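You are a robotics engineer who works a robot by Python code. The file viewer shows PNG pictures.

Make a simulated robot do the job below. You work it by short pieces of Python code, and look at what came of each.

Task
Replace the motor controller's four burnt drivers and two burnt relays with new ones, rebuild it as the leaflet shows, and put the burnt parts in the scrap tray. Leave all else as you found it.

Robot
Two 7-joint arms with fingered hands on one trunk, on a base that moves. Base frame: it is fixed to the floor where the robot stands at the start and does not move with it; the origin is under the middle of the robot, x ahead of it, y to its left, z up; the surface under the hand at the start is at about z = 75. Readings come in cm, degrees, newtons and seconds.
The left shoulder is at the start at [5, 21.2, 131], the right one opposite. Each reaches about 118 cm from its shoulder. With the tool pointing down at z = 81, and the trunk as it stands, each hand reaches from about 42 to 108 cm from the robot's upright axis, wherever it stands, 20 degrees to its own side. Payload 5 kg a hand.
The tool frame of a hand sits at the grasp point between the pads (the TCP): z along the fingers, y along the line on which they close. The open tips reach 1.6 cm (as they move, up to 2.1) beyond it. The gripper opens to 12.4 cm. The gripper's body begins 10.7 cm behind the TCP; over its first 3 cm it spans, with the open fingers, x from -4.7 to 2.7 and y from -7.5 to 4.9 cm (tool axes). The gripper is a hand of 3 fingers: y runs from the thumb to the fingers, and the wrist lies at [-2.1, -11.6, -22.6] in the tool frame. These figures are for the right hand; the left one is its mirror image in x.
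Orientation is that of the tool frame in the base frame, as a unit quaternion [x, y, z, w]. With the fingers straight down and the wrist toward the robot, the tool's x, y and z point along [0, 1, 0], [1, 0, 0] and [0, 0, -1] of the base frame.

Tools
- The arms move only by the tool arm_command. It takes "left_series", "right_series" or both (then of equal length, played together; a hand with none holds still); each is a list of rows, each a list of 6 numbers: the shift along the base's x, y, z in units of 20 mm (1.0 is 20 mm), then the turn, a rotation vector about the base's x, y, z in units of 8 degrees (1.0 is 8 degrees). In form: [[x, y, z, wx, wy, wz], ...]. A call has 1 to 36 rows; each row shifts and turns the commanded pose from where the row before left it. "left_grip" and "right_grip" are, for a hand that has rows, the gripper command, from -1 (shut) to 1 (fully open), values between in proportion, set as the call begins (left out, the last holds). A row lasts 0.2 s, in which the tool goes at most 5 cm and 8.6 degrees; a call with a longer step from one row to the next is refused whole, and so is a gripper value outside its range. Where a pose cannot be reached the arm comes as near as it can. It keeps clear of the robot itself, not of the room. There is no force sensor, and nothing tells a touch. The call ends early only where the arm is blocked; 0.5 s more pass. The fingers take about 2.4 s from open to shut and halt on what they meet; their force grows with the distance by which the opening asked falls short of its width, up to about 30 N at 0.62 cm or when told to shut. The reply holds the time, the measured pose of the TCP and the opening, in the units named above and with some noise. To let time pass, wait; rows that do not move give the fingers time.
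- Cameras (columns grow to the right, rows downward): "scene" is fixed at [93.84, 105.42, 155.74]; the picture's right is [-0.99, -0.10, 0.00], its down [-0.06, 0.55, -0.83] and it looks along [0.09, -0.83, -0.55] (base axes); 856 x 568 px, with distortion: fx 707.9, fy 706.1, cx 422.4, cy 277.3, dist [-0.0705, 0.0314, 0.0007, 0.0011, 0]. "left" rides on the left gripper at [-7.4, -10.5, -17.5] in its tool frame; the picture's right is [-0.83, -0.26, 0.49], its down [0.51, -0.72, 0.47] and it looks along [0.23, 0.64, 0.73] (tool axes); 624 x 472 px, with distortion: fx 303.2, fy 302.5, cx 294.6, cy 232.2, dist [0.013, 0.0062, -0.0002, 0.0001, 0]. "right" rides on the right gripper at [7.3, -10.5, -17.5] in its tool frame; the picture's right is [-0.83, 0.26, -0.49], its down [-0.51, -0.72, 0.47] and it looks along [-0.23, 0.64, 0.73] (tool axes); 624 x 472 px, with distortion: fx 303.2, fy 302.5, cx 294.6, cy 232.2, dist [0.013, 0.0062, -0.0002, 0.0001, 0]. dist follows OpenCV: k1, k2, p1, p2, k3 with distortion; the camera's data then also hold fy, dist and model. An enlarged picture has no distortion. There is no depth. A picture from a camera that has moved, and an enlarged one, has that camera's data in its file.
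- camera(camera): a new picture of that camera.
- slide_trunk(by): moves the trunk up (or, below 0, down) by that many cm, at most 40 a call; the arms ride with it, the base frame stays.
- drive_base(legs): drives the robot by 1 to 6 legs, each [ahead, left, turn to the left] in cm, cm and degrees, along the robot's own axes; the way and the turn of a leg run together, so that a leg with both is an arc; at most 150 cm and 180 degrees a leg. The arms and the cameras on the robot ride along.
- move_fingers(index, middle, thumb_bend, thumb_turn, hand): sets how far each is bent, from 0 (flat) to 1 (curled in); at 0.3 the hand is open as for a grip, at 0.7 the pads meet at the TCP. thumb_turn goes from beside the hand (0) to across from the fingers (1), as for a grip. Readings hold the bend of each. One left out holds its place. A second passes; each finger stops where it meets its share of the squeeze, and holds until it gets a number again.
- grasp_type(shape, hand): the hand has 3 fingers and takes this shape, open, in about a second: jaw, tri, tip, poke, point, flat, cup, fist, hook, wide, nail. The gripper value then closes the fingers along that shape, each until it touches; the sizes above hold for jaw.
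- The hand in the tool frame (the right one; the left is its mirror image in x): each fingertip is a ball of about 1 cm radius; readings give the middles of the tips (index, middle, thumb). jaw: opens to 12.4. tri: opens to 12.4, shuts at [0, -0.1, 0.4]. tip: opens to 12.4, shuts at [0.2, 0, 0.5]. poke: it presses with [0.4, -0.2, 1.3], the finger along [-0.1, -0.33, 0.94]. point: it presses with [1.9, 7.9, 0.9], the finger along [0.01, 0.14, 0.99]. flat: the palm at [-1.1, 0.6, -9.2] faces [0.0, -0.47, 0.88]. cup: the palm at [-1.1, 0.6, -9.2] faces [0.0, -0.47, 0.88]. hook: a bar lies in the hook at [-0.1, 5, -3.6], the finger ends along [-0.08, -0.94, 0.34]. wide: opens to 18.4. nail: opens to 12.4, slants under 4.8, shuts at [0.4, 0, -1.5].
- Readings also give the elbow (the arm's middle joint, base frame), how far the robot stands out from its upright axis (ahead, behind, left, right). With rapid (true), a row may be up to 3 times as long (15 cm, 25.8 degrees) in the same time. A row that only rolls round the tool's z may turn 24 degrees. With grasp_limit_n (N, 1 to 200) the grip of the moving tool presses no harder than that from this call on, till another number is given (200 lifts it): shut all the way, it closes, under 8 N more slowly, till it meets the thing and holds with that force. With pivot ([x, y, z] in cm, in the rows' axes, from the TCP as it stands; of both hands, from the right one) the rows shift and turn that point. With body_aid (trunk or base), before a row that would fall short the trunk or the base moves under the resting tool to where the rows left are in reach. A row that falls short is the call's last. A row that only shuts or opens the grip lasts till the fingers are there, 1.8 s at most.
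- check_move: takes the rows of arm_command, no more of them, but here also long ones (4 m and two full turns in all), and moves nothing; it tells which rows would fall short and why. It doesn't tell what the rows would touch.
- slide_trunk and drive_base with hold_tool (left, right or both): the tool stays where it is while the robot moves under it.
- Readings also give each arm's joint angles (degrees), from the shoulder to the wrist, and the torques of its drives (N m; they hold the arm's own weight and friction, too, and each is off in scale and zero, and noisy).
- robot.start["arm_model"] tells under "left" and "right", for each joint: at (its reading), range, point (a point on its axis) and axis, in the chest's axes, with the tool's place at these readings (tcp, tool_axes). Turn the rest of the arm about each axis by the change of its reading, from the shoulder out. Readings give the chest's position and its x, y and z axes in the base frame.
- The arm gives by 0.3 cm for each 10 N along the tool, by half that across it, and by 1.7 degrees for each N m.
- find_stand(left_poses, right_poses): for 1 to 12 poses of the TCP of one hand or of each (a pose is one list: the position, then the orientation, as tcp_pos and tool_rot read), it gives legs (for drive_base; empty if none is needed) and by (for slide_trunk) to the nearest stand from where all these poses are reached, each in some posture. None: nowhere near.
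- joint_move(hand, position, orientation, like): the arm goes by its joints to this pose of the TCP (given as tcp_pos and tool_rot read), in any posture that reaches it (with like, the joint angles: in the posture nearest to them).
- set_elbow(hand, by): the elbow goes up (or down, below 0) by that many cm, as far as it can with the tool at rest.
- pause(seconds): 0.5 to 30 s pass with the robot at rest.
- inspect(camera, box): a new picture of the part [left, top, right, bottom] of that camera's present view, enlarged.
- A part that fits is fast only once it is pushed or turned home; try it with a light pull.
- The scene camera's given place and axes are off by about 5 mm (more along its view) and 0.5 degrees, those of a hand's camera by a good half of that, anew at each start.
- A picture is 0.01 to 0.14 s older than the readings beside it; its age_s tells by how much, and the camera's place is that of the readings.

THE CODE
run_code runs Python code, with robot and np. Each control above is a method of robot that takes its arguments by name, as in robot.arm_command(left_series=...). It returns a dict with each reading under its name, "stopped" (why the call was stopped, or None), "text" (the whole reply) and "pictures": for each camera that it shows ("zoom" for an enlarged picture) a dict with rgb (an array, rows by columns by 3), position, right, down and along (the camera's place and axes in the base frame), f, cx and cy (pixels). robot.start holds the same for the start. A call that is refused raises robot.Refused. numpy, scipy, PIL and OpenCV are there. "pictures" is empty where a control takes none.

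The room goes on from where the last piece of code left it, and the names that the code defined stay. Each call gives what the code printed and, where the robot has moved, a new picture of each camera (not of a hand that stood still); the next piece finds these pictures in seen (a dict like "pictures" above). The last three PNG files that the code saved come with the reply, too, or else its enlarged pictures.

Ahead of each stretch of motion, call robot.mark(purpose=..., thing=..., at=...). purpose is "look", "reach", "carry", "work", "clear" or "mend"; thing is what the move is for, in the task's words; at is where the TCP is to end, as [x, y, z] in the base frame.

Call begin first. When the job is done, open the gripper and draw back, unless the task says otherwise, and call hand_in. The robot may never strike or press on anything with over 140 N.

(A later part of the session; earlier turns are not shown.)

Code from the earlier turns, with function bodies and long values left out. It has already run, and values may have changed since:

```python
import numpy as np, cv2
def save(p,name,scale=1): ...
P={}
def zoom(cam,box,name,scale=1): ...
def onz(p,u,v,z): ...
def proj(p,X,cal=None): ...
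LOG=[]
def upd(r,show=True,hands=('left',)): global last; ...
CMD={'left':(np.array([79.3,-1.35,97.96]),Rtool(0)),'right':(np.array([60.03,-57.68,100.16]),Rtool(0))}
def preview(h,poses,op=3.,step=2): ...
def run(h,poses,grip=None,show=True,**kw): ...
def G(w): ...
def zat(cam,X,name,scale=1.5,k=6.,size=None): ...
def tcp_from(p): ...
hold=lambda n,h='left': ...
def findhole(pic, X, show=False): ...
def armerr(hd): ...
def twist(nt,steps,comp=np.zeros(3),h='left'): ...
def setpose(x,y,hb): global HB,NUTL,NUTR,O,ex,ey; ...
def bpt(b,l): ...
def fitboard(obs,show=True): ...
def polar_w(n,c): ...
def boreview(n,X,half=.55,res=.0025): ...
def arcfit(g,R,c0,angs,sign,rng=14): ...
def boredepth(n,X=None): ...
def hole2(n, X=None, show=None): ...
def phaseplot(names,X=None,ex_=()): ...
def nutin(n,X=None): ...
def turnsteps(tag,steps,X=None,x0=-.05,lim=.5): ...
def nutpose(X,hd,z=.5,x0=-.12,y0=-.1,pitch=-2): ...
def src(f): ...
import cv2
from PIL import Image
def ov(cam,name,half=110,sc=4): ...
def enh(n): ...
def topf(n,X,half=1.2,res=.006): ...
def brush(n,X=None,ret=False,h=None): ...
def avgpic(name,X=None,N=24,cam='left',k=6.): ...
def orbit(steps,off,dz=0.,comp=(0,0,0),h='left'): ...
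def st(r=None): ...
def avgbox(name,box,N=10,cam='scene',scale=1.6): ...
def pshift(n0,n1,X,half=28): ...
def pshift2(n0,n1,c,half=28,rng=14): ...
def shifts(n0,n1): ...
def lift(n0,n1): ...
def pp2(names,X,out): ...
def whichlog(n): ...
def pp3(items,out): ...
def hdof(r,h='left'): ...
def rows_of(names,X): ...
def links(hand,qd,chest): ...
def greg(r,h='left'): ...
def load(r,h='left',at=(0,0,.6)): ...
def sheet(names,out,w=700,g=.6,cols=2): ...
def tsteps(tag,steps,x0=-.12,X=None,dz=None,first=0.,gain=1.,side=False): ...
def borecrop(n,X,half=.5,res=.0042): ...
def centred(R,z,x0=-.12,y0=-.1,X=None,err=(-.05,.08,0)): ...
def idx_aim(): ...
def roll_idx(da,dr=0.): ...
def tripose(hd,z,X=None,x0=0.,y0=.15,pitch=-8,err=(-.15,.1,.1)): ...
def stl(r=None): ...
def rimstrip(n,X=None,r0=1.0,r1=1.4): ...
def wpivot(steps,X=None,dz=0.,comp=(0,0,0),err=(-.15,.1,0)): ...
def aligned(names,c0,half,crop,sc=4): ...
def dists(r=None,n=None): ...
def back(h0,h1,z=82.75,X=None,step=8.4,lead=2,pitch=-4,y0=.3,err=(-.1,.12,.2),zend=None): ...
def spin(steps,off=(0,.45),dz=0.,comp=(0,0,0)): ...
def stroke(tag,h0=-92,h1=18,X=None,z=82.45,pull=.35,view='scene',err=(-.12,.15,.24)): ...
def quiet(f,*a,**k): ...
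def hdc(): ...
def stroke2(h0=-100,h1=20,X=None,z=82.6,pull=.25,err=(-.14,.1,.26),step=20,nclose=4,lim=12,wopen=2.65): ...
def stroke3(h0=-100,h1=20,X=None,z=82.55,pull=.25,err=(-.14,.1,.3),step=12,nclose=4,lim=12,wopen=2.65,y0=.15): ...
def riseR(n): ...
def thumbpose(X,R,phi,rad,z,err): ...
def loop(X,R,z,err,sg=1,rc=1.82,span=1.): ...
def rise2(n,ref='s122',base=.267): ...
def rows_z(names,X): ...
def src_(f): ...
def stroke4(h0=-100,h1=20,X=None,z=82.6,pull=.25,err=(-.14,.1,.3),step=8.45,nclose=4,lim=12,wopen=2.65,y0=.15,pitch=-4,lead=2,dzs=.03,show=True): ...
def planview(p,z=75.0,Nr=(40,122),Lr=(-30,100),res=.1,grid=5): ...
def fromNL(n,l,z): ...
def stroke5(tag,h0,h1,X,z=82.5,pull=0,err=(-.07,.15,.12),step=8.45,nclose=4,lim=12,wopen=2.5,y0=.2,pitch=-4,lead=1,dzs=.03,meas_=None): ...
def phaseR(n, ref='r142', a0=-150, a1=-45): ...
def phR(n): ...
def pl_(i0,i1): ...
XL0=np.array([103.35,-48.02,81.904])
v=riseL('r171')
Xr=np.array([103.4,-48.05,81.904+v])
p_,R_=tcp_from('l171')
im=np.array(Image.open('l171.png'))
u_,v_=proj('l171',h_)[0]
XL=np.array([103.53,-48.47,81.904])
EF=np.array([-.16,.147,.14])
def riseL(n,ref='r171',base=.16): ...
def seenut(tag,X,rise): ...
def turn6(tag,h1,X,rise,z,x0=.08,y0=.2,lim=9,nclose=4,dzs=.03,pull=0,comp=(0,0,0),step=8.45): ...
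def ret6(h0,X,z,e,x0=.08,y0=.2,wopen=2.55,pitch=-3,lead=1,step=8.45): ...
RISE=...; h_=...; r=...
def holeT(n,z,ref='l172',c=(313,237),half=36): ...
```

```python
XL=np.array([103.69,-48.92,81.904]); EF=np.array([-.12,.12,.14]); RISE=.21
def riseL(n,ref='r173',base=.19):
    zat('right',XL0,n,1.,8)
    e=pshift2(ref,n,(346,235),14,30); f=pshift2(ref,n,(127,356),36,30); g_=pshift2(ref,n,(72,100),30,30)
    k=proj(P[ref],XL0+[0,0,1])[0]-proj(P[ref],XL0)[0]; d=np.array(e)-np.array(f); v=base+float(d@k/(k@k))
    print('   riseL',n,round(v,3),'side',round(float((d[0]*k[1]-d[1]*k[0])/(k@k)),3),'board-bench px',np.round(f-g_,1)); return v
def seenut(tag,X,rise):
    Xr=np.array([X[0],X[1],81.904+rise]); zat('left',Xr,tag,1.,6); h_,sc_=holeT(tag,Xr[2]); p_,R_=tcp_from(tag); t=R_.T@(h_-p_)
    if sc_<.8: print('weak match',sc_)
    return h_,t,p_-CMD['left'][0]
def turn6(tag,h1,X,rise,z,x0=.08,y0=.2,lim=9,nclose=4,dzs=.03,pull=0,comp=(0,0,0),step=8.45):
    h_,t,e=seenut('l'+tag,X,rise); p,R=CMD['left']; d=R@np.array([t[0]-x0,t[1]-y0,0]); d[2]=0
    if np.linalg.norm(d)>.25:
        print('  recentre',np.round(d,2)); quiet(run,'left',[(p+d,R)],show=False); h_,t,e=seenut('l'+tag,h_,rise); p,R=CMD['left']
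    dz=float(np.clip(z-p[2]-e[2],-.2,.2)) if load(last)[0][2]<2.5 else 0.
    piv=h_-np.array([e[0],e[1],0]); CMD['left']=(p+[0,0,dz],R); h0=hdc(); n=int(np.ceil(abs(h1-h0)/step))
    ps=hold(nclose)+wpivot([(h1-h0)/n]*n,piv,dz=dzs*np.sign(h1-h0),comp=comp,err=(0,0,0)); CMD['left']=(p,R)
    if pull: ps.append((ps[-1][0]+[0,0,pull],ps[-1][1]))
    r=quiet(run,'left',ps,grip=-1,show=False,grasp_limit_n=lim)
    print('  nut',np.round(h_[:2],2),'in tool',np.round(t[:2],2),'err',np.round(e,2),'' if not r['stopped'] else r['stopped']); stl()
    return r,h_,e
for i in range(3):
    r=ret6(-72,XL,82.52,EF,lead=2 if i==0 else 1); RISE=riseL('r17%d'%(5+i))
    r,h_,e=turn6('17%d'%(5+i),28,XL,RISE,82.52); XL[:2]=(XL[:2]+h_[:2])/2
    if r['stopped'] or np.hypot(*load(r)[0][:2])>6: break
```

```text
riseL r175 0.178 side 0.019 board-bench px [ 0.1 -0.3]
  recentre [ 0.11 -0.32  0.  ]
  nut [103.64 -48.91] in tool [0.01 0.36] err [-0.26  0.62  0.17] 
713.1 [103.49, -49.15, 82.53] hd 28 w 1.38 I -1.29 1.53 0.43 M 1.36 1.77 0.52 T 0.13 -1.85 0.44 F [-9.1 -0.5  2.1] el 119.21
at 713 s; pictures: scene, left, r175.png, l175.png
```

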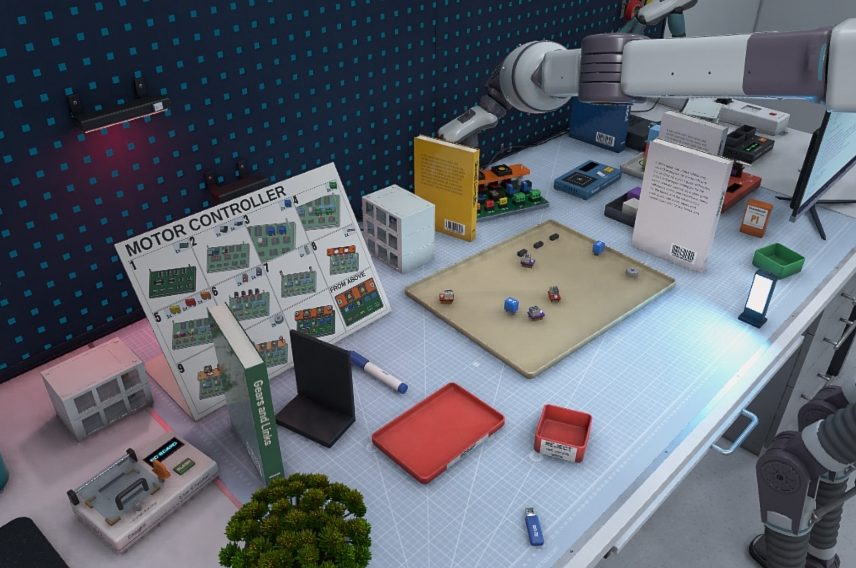

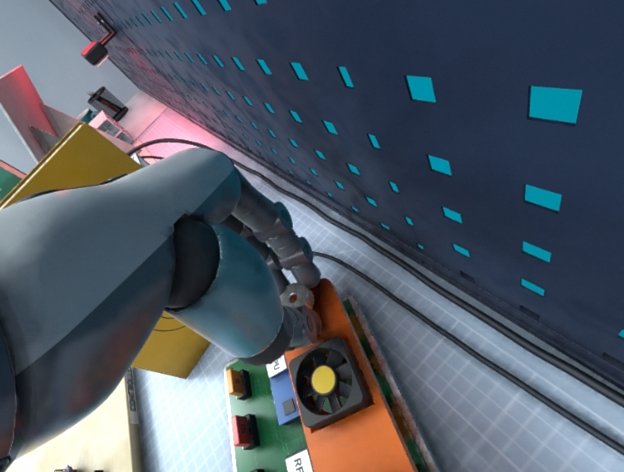

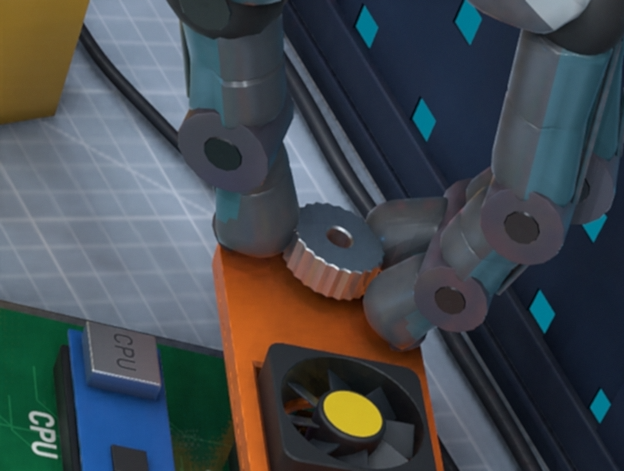

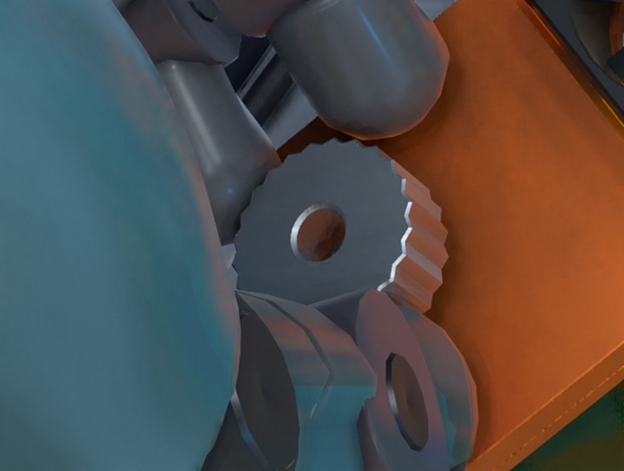

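```python
for r_ in LOG[-5:]: stl(r_)
zat('left',np.array([103.7,-48.9,82.1]),'l176',1.,6); zat('right',XL0,'r176',1.,8); print(pshift2('r173','r176',(127,356),36,40)-pshift2('r173','r176',(72,100),30,30))
print(CMD['left'][0])
```

```text
700.7 [103.45, -48.26, 82.48] hd -72 w 2.38 I -1.17 2.19 0.51 M 1.2 2.23 0.43 T 0.32 -2.22 0.4 F [ 0.1 -1.8  0.8] el 120.94
704.5 [102.77, -48.96, 82.61] hd 28 w 1.88 I -1.34 2.29 0.46 M 1.27 2.14 0.4 T -0.12 -1.37 0.3 F [7.3 3.9 0.9] el 118.88
708.6 [103.43, -48.5, 82.42] hd -72 w 2.01 I -1.34 2.29 0.46 M 1.23 1.98 0.37 T -0.03 -1.66 0.22 F [0.2 3.5 1.4] el 120.2
709.4 [103.5, -48.46, 82.49] hd -72 w 2.04 I -1.32 2.24 0.52 M 1.28 1.91 0.35 T -0.11 -1.85 0.37 F [1.6 7.7 2.9] el 120.53
713.1 [103.49, -49.15, 82.53] hd 28 w 1.38 I -1.29 1.53 0.43 M 1.36 1.77 0.52 T 0.13 -1.85 0.44 F [-9.1 -0.5  2.1] el 119.21
[0.52 0.07]
[103.576 -49.715  82.41 ]
at 713 s; pictures: l176.png, r176.png
```

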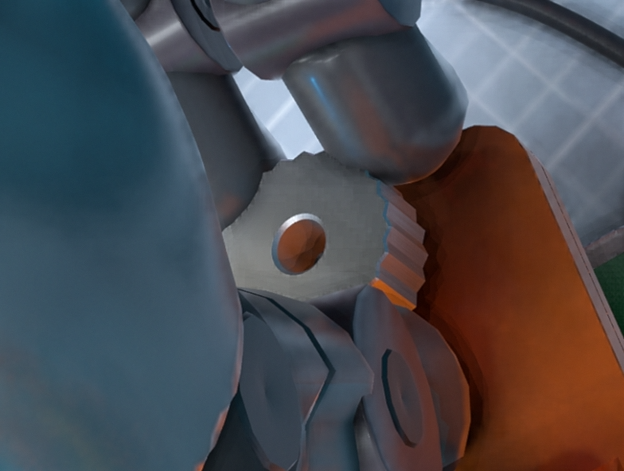

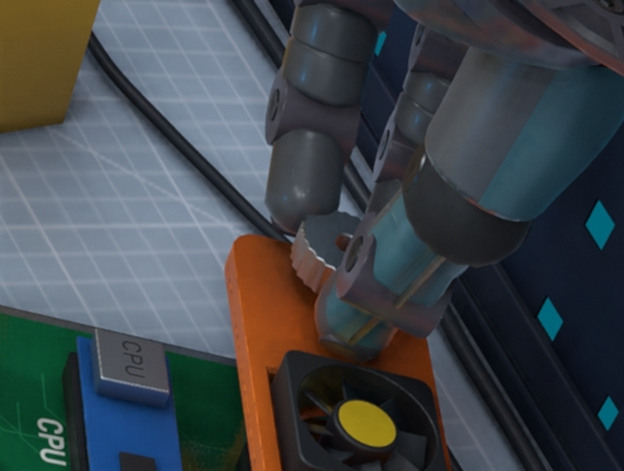

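```python
XL=np.array([103.66,-48.92,81.904]); EF=np.array([-.12,.13,.13])
def turn6(tag,h1,X,rise,z,x0=.05,y0=.15,lim=9,nclose=4,dzs=.03,pull=0,comp=(0,0,0),step=8.45,ef=None):
    ef=EF if ef is None else ef
    h_,t,e=seenut('l'+tag,X,rise); p,R=CMD['left']; d=R@np.array([t[0]-x0,t[1]-y0,0]); d[2]=0; f=load(last)[0]
    print('  nut',np.round(h_[:2],2),'in tool',np.round(t[:2],2),'err',np.round(e,2),'w',last['left_grip_width'],'F',np.round(f,1))
    if np.linalg.norm(d)>.33 or np.hypot(f[0],f[1])>3: return None,h_,e
    dz=float(np.clip(z-p[2]-e[2],-.2,.2)) if f[2]<2.5 else 0.
    em=(ef+e)/2; piv=h_-np.array([em[0],em[1],0]); CMD['left']=(p+[0,0,dz],R); h0=hdc(); n=int(np.ceil(abs(h1-h0)/step))
    ps=hold(nclose)+wpivot([(h1-h0)/n]*n,piv,dz=dzs*np.sign(h1-h0),comp=comp,err=(0,0,0)); CMD['left']=(p,R)
    if pull: ps.append((ps[-1][0]+[0,0,pull],ps[-1][1]))
    r=quiet(run,'left',ps,grip=-1,show=False,grasp_limit_n=lim); stl()
    return r,h_,e
def cyc(tag,h0=-72,h1=26,z=82.55,pull=0,lead=1,lim=9,**kw):
    global RISE
    r=ret6(h0,XL,z,EF,x0=.05,y0=.15,wopen=2.8,lead=lead); RISE=riseL('r'+tag)
    r,h_,e=turn6(tag,h1,XL,RISE,z,pull=pull,lim=lim,**kw); XL[:2]=(XL[:2]+h_[:2])/2
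    return r is not None and not r['stopped'] and np.hypot(*load(r)[0][:2])<6.5
for i in range(3):
    if not cyc('18%d'%i,lead=2 if i==0 else 1): break
```

```text
riseL r180 0.207 side 0.016 board-bench px [ 0.4 -0.4]
  nut [103.5  -48.89] in tool [0.   0.08] err [-0.21  0.09 -0.17] w 2.72 F [ 0.1 -0.1 -0. ]
721.1 [103.36, -48.56, 82.71] hd 26 w 1.43 I -1.16 1.51 0.47 M 1.26 1.37 0.32 T 0.56 -1.85 0.33 F [-6.   2.2 -1.4] el 119.83
   riseL r181 0.235 side 0.019 board-bench px [0.2 0.1]
  nut [103.61 -48.83] in tool [0.02 0.21] err [-0.07  0.25 -0.13] w 2.9 F [0.1 0.2 0. ]
728.6 [103.29, -48.99, 82.58] hd 26 w 1.78 I -1.22 1.68 0.47 M 1.33 1.63 0.41 T -0.01 -1.92 0.36 F [-0.6  1.6  0.8] el 120.46
   riseL r182 0.254 side -0.003 board-bench px [ 0.3 -0.4]
  nut [103.56 -48.88] in tool [0.08 0.28] err [-0.21  0.22 -0.02] w 2.86 F [-0.3  1.   0.6]
736.4 [103.38, -48.89, 82.52] hd 26 w 1.76 I -1.22 1.62 0.5 M 1.35 1.71 0.34 T 0.04 -1.96 0.32 F [-0.1  1.2  1. ] el 119.96
at 736 s; pictures: scene, left, l181.png, r182.png, l182.png
```

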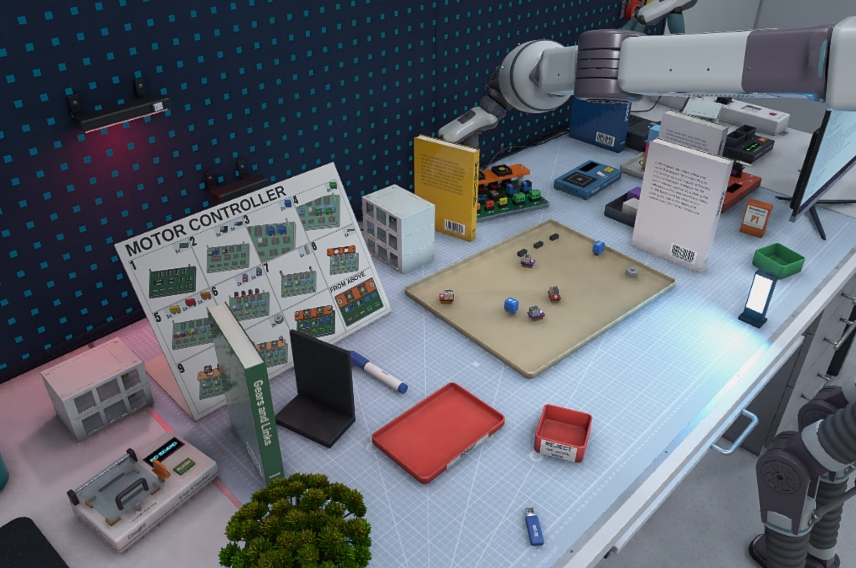

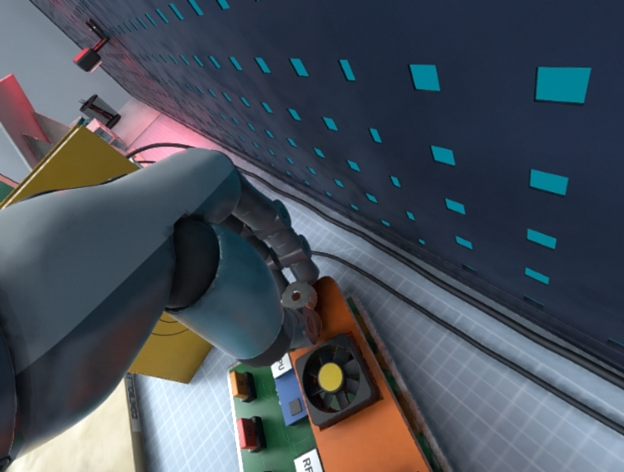

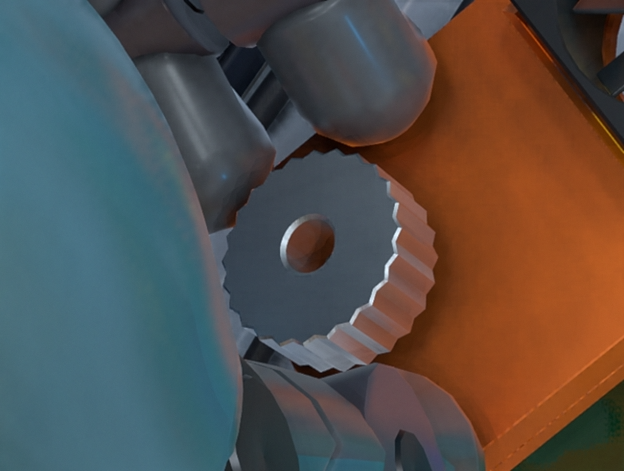

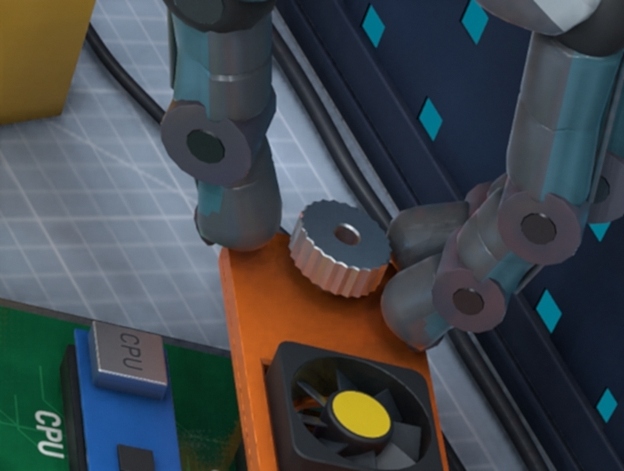

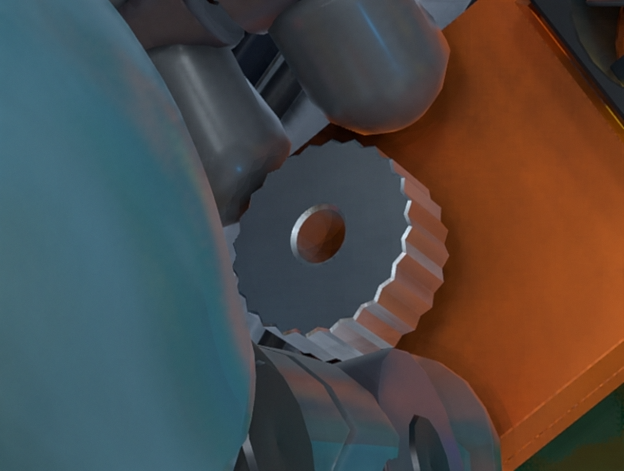

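```python
def turn6(tag,h1,X,rise,z,x0=.05,y0=.15,lim=9,nclose=4,dzs=.03,pull=0,comp=(0,0,0),step=8.45,ef=None):
    ef=EF if ef is None else ef
    h_,t,e=seenut('l'+tag,X,rise); p,R=CMD['left']; d=R@np.array([t[0]-x0,t[1]-y0,0]); d[2]=0; f=load(last)[0]
    print('  nut',np.round(h_[:2],2),'in tool',np.round(t[:2],2),'err',np.round(e,2),'w',last['left_grip_width'],'F',np.round(f,1))
    if np.linalg.norm(d)>.33 or np.hypot(f[0],f[1])>3: return None,h_,e
    dz=float(np.clip(.6*(z-p[2]-e[2]),-.15,.15)) if f[2]<2.5 else 0.
    em=.25*ef+.75*e; piv=h_-np.array([em[0],em[1],0]); CMD['left']=(p+[0,0,dz],R); h0=hdc(); n=int(np.ceil(abs(h1-h0)/step))
    ps=hold(nclose)+wpivot([(h1-h0)/n]*n,piv,dz=dzs*np.sign(h1-h0),comp=comp,err=(0,0,0)); CMD['left']=(p,R)
    if pull: ps.append((ps[-1][0]+[0,0,pull],ps[-1][1]))
    r=quiet(run,'left',ps,grip=-1,show=False,grasp_limit_n=lim); stl()
    return r,h_,e
EF=np.array([-.15,.17,.0])
for i in range(5):
    if not cyc('18%d'%(3+i)) or RISE>.37: break
```

```text
riseL r183 0.28 side 0.011 board-bench px [ 0.4 -0.4]
  nut [103.64 -48.91] in tool [0.09 0.34] err [-0.18  0.29  0.04] w 2.95 F [0.6 1.  0.7]
745.1 [103.46, -48.99, 82.46] hd 27 w 1.88 I -1.28 1.63 0.42 M 1.21 1.68 0.46 T -0.02 -1.99 0.35 F [-6.  -0.3 -0.2] el 120.12
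   riseL r184 0.308 side 0.011 board-bench px [0.4 0.3]
  nut [103.65 -48.87] in tool [0.07 0.32] err [-0.18  0.34  0.05] w 2.99 F [0.  0.6 1. ]
757.5 [103.67, -48.75, 82.45] hd 26 w 1.0 I -1.23 1.51 0.47 M 1.29 0.93 0.29 T 0.76 -1.2 0.07 F [-9.3 -2.5 -1.6] el 119.49
at 758 s; pictures: scene, left, l183.png, r184.png, l184.png
```

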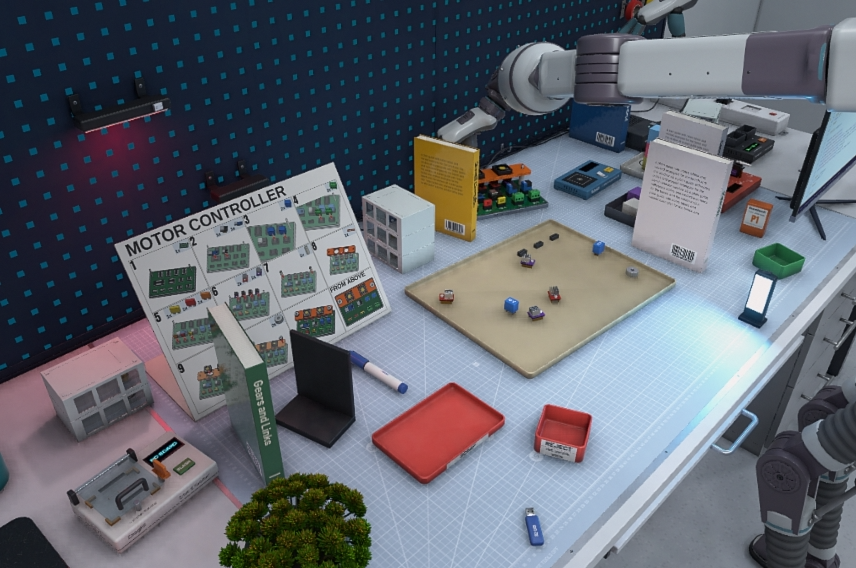

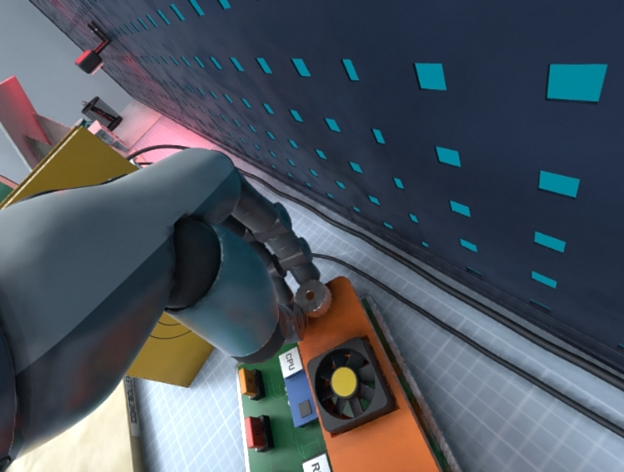

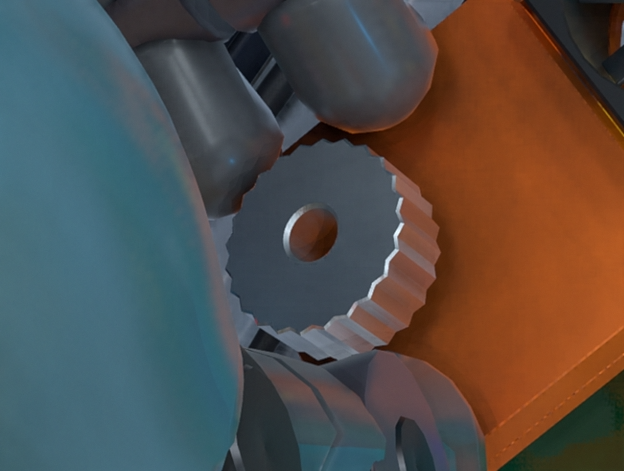

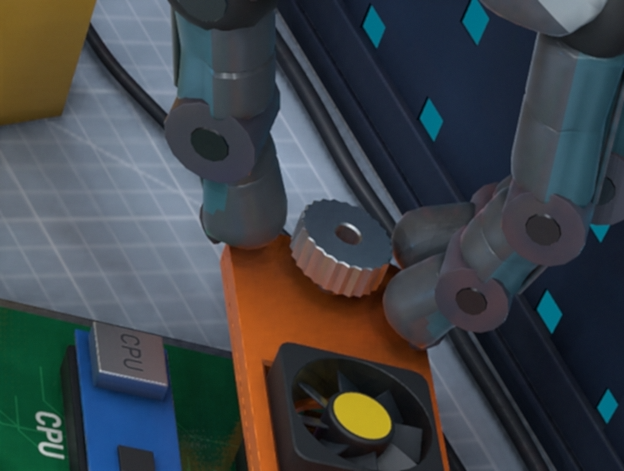

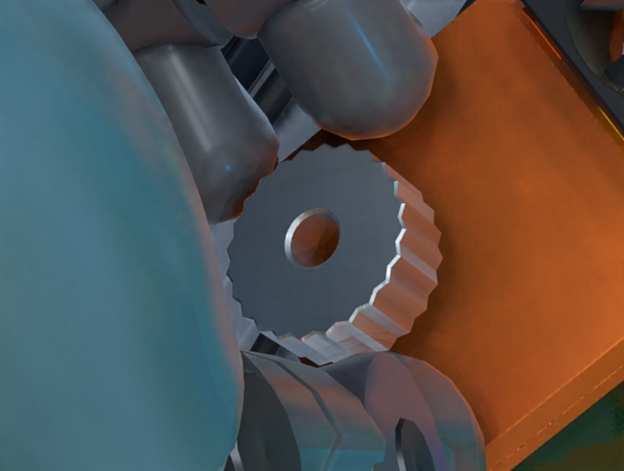

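```python
zat('right',XL0,'r185',1.,8); print(pshift2('r173','r185',(127,356),36,40)-pshift2('r173','r185',(72,100),30,30))
zat('left',np.array([103.7,-48.9,82.2]),'l185',1.,6); print(hole2('l185',np.array([103.7,-48.95,82.23])),holeT('l185',82.23))
```

```text
[34.01  9.66]
[103.766 -48.979  82.23 ] (array([103.883, -49.876,  82.23 ]), 0.5452094674110413)
at 758 s; pictures: r185.png, l185.png
```

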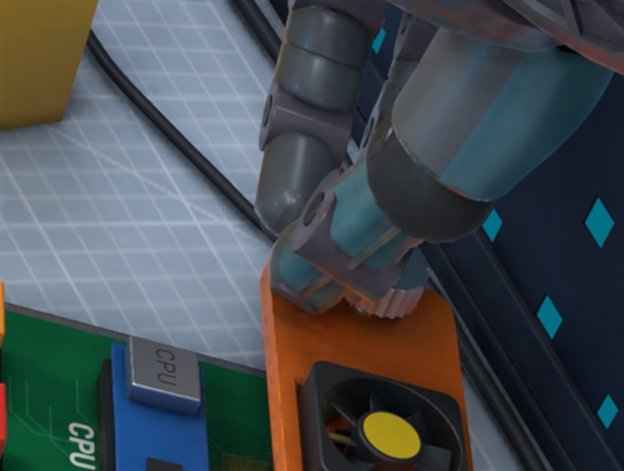

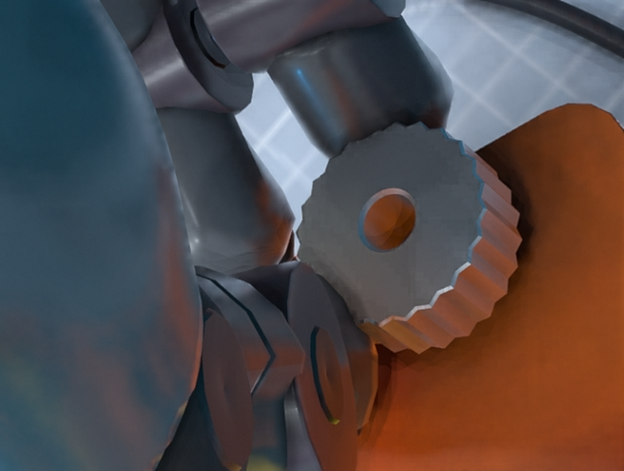

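```python
XL=np.array([103.93,-49.82,81.904]); print(onz('l185',388,219,82.23))
robot.mark(purpose='mend',thing='left thumb nut',at=[103.9,-49.7,82.7])
h1=hdc(); n=12; hs=np.linspace(h1,-72,n+1)[1:]
ps=[tripose(h1,82.75,XL,.05,.15,-3,EF)]*2+[tripose(h,82.75,XL,.05,.15,-3,EF) for h in hs]
preview('left',ps)
r=quiet(run,'left',ps,grip=G(2.9),show=False); stl()
h_,t,e=seenut('l186',XL,.33); print(h_,t,e)
zat('right',XL0,'r186',1.,8); zoom('scene',[470,130,600,230],'s186',1.2)
rr_=robot.camera(camera='left')['pictures']['left']; P['f186']=dict(rr_,cam='left',scale=2); save(P['f186'],'f186.png',2)
```

```text
[103.846 -49.895  82.23 ]
rows 14 min clearance (np.float64(1.2), 'wall') at row 9 final q [  98.   27. -102.   52.   99.  -29.   -9.] elbow [ 63.514  53.109 120.513] min j4 35 max|j6| 79
760.8 [103.86, -49.64, 82.59] hd -72 w 2.98 I -1.19 2.41 0.54 M 1.27 2.4 0.49 T 0.0 -2.59 0.25 F [0.1 0.9 1.8] el 120.68
[103.896 -50.039  82.234] [-0.081  0.401  0.444] [-0.136  0.227 -0.096]
at 761 s; pictures: scene, left, r186.png, s186.png, f186.png
```

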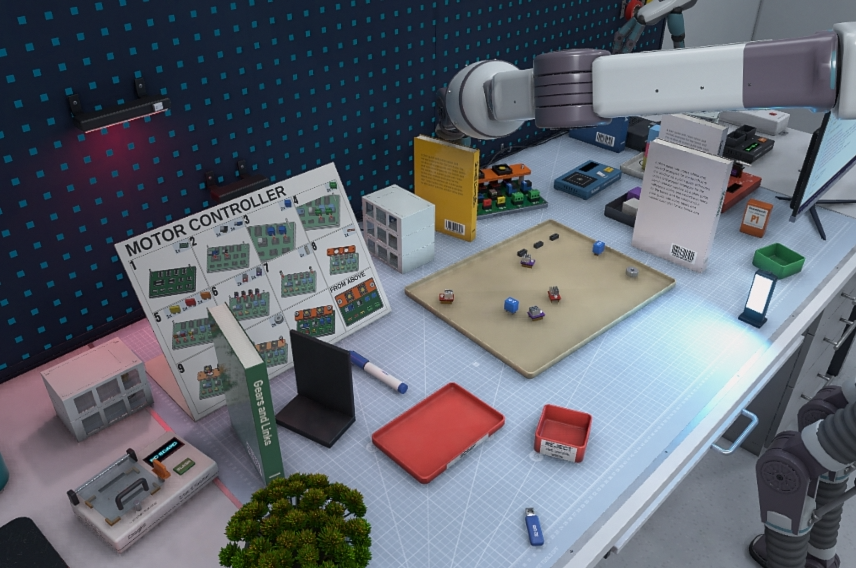

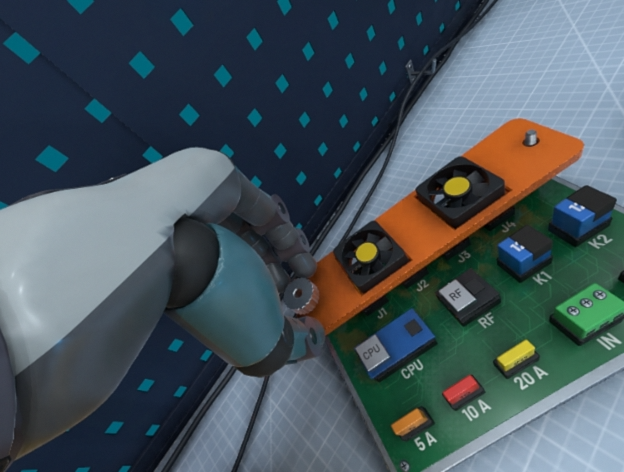

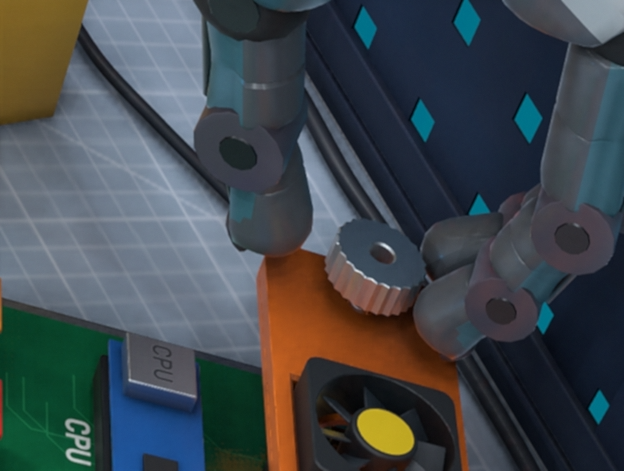

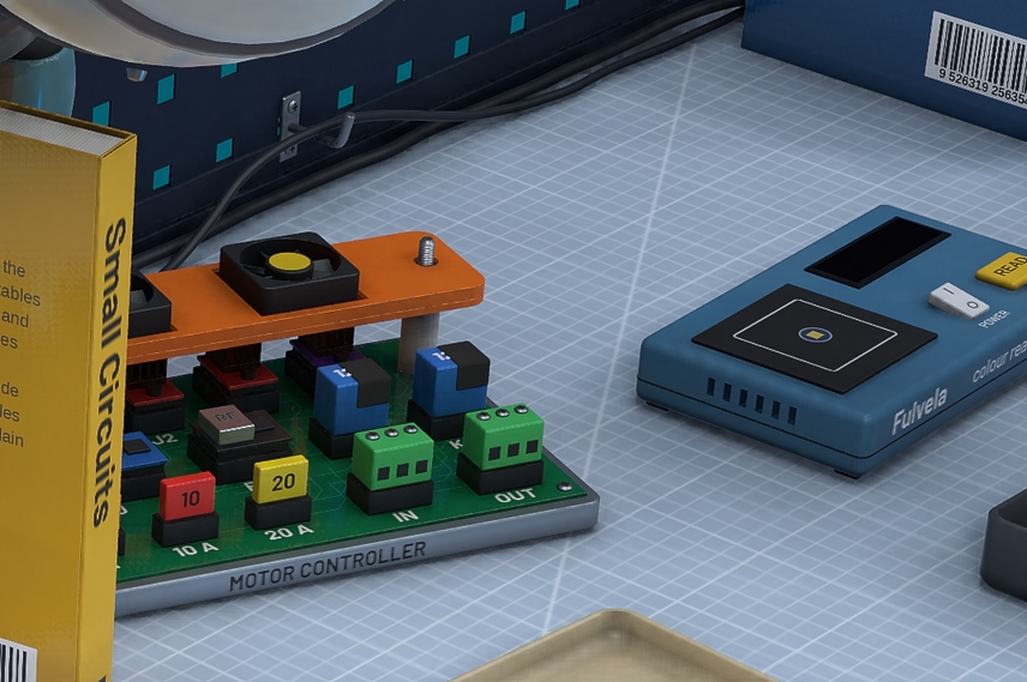

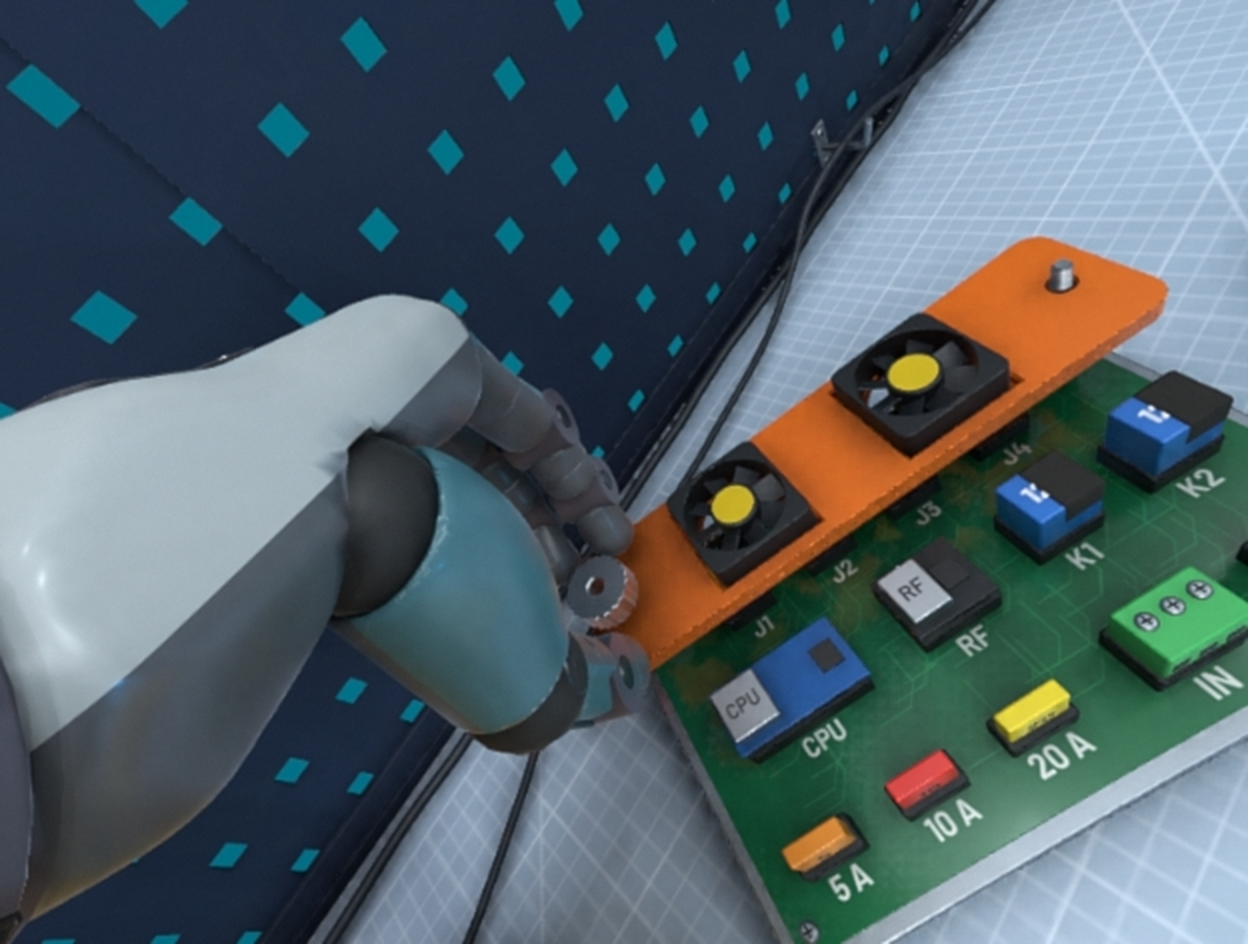

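```python
robot.mark(purpose='mend',thing='motor controller',at=[103.3,-47.7,82.7])
p,R=CMD['left']; d0=R@np.array([t[0],t[1]-.05,0]); d0[2]=.1
r=quiet(run,'left',[(p+d0,R)],show=False)
p,R=CMD['left']; dv=np.array([-.62,2.25,0]); u_=dv/np.linalg.norm(dv)
ps=hold(3)+[(p+(dv+.45*u_)*f_,R) for f_ in (.12,.26,.42,.58,.74,.88,1.,1.)]+[(p+dv,R)]
r=quiet(run,'left',ps,grip=G(1.35),grasp_limit_n=12,show=False); stl()
h_,t,e=seenut('l187',np.array([103.3,-47.8,0]),.33); print(h_,t,e); zat('right',XL0,'r187',1.,8)
rr_=robot.camera(camera='left')['pictures']['left']; P['f187']=dict(rr_,cam='left',scale=2); save(P['f187'],'f187.png',2)
```

```text
764.8 [103.43, -47.8, 82.66] hd -71 w 1.63 I -1.31 1.86 0.48 M 1.23 1.8 0.48 T -0.04 -1.68 0.27 F [-3.4 -6.1 -0.4] el 121.23
[103.539 -48.105  82.234] [0.06  0.379 0.4  ] [-0.032  0.2   -0.237]
at 765 s; pictures: scene, left, l187.png, r187.png, f187.png
```

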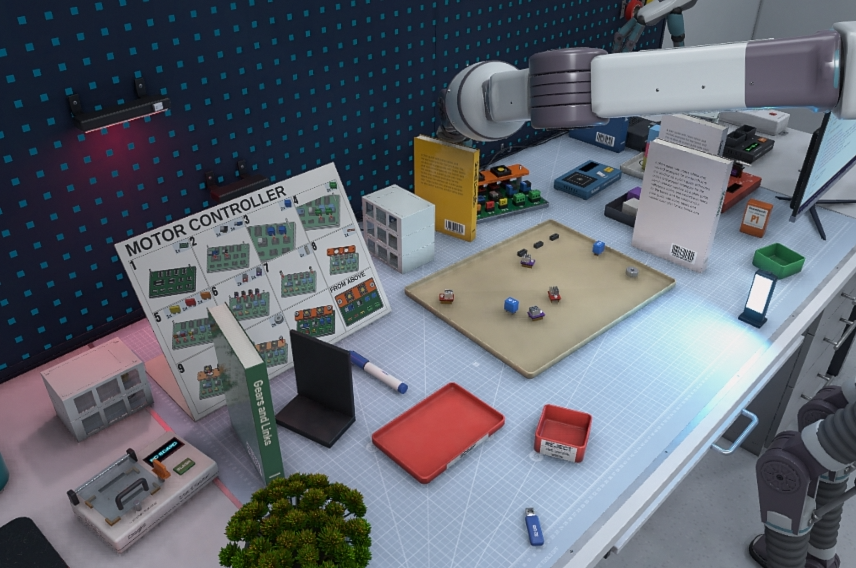

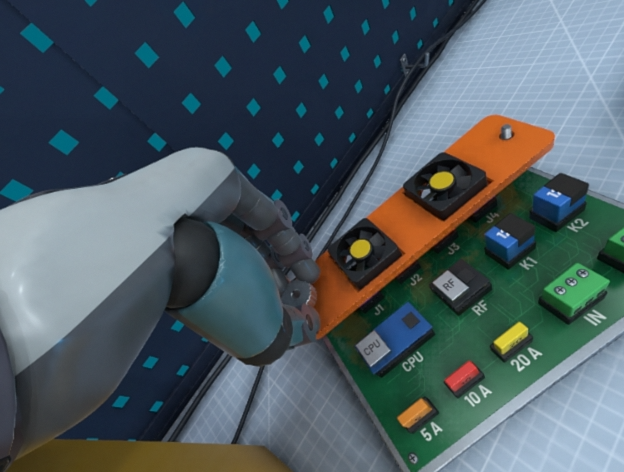

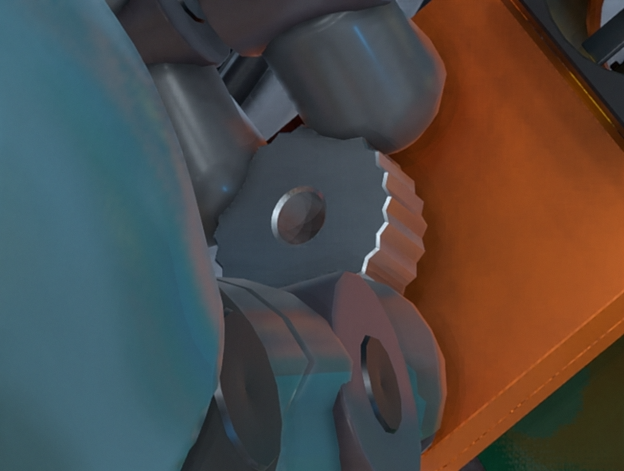

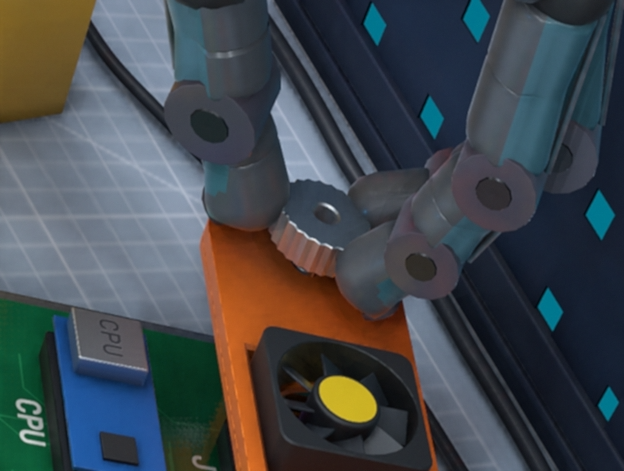

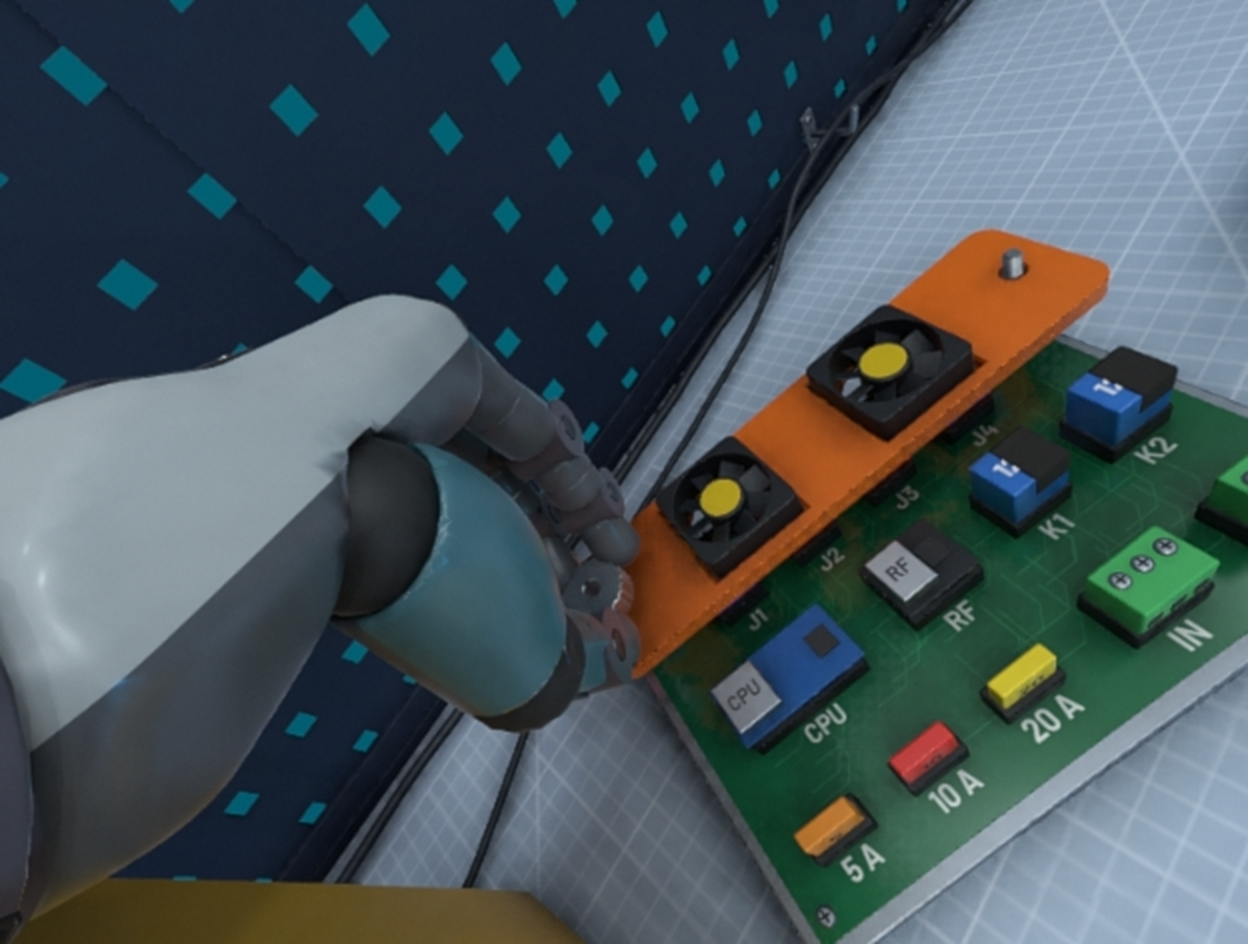

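```python
XL=np.array([103.53,-48.1,81.904]); EF=np.array([-.14,.15,-.05]); RISE=.34
def arc7(h0,h1,X,z0,z1,e,x0=.05,y0=.2,pitch=-3,step=8.45):
    n=int(np.ceil(abs(h1-h0)/step)); return [tripose(h,z,X,x0,y0,pitch,e) for h,z in zip(np.linspace(h0,h1,n+1)[1:],np.linspace(z0,z1,n+1)[1:])]
def riseL(n,ref='r187',base=.335,cn=(326,213),cc=(105,345)):
    zat('right',XL0,n,1.,8)
    e=pshift2(ref,n,cn,13,30); f=pshift2(ref,n,cc,36,30); g_=pshift2(ref,n,(72,100),30,30)
    k=proj(P[ref],XL0+[0,0,1])[0]-proj(P[ref],XL0)[0]; d=np.array(e)-np.array(f); v=base+float(d@k/(k@k))
    print('   riseL',n,round(v,3),'side',round(float((d[0]*k[1]-d[1]*k[0])/(k@k)),3),'board-bench px',np.round(f-g_,1)); return v
robot.mark(purpose='work',thing='left thumb nut',at=[103.4,-48.1,82.7])
r=quiet(run,'left',[tripose(-72,82.7,XL,.05,.2,-3,EF)]+arc7(-72,26,XL,82.7,82.73,EF),show=False); stl()
def cyc7(tag,h0=-72,h1=26,z=82.72,pull=0,wc=1.35,lim=11):
    global RISE
    r=quiet(run,'left',hold(1)+arc7(hdc(),h0,XL,z,z,EF+[0,.08,0],y0=.15),grip=G(2.8),show=False); RISE=riseL('r'+tag)
    h_,t,e=seenut('l'+tag,XL,RISE); print('  nut',np.round(h_[:2],2),'in tool',np.round(t[:2],2),'err',np.round(e,2),'w',last['left_grip_width'],'F',np.round(load(last)[0],1))
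    if np.linalg.norm((h_-XL)[:2])>.3: return False
    XL[:2]=.7*XL[:2]+.3*h_[:2]
    ps=hold(3)+arc7(h0,h1,XL,z,z+.03*np.sign(h1-h0),EF)
    if pull: ps.append((ps[-1][0]+[0,0,pull],ps[-1][1]))
    r=quiet(run,'left',ps,grip=G(wc),grasp_limit_n=lim,show=False); stl()
    return not r['stopped'] and np.hypot(*load(r)[0][:2])<6.5
if np.hypot(*load(r)[0][:2])<6.5: print(cyc7('188'))
```

```text
767.8 [103.43, -48.24, 82.74] hd 26 w 1.56 I -1.29 1.68 0.5 M 1.3 1.44 0.34 T 0.01 -1.91 0.31 F [ 0.3 -0.9  3. ] el 118.95
   riseL r188 0.313 side -0.024 board-bench px [-0.2 -0.1]
  nut [103.77 -48.14] in tool [0.1 0.4] err [-0.03  0.4  -0.15] w 2.66 F [0.2 1.  1.3]
775.8 [103.4, -48.1, 82.58] hd 27 w 1.78 I -1.17 1.78 0.4 M 1.19 1.7 0.5 T 0.02 -1.85 0.33 F [1.1 2.7 0.5] el 119.8
True
at 776 s; pictures: scene, left, r188.png, l188.png
```

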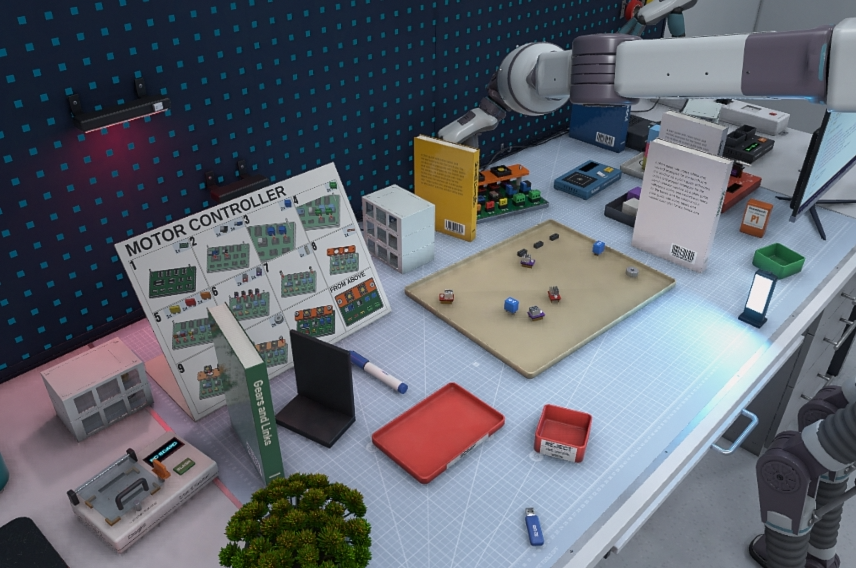

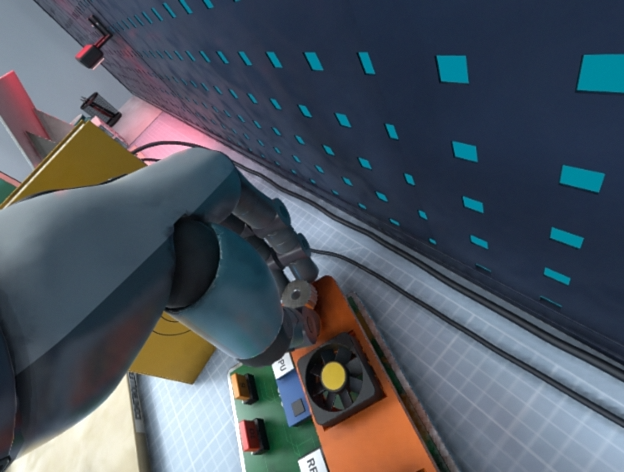

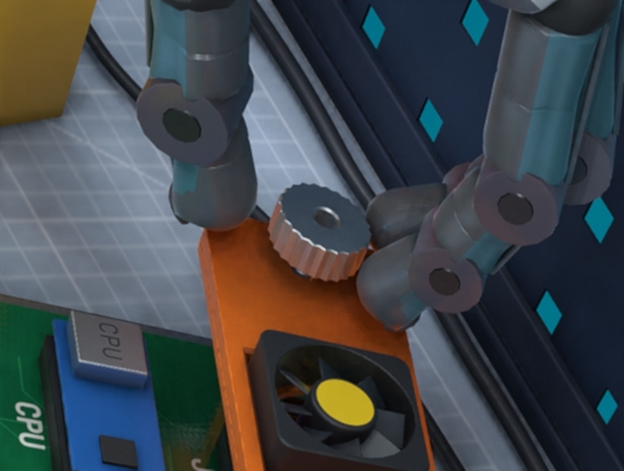

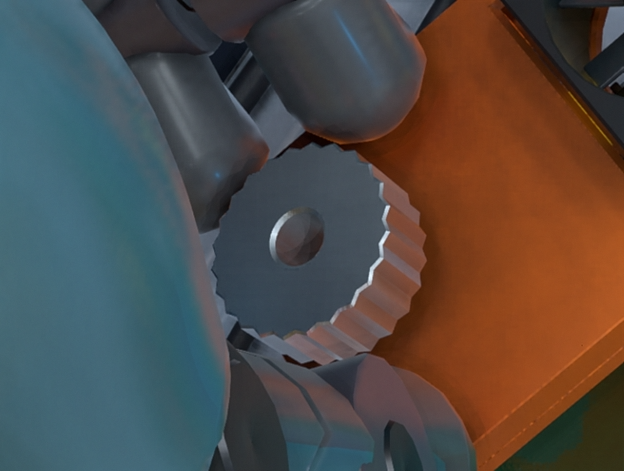

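```python
for i in range(4):
    ok=cyc7('19%d'%i,pull=.3 if i>0 else 0)
    if not ok or (i>0 and load(last)[0][2]>-1.2): break
```

```text
riseL r190 0.38 side 0.001 board-bench px [0.1 0.2]
  nut [103.62 -48.08] in tool [-0.01  0.28] err [-0.1   0.38 -0.42] w 2.88 F [0.3 0.9 1.4]
788.0 [103.27, -48.14, 82.52] hd 26 w 1.58 I -1.29 1.9 0.49 M 1.29 1.49 0.45 T 0.06 -1.81 0.29 F [-4.4  3.8 -0.4] el 119.36
   riseL r191 0.368 side -0.014 board-bench px [0.3 0.1]
  nut [103.58 -48.1 ] in tool [-0.08  0.32] err [-0.09  0.41 -0.26] w 2.71 F [0.2 0.8 0.7]
796.3 [103.41, -48.09, 82.8] hd 26 w 1.7 I -1.27 1.71 0.56 M 1.18 1.71 0.43 T -0.03 -1.92 0.34 F [ 1.7  1.9 -2.6] el 118.76
   riseL r192 0.384 side 0.041 board-bench px [ 0.4 -0.2]
  nut [103.7  -48.07] in tool [0.03 0.36] err [-0.08  0.45 -0.32] w 2.83 F [0.3 0.7 0.7]
808.8 [103.44, -47.92, 82.72] hd 26 w 1.83 I -1.25 1.66 0.57 M 1.32 1.64 0.39 T 0.03 -1.97 0.22 F [ 0.4  3.4 -2. ] el 119.93
   riseL r193 0.364 side -0.006 board-bench px [ 0.4 -0.1]
  nut [103.69 -48.25] in tool [0.06 0.38] err [-0.16  0.28 -0.41] w 2.7 F [0.2 1.3 1.7]
816.5 [103.52, -48.02, 82.88] hd 26 w 1.59 I -1.23 1.75 0.55 M 1.24 1.48 0.4 T 0.36 -1.91 0.31 F [-3.3  2.5 -0.3] el 119.59
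at 817 s; pictures: scene, l192.png, r193.png, l193.png
```

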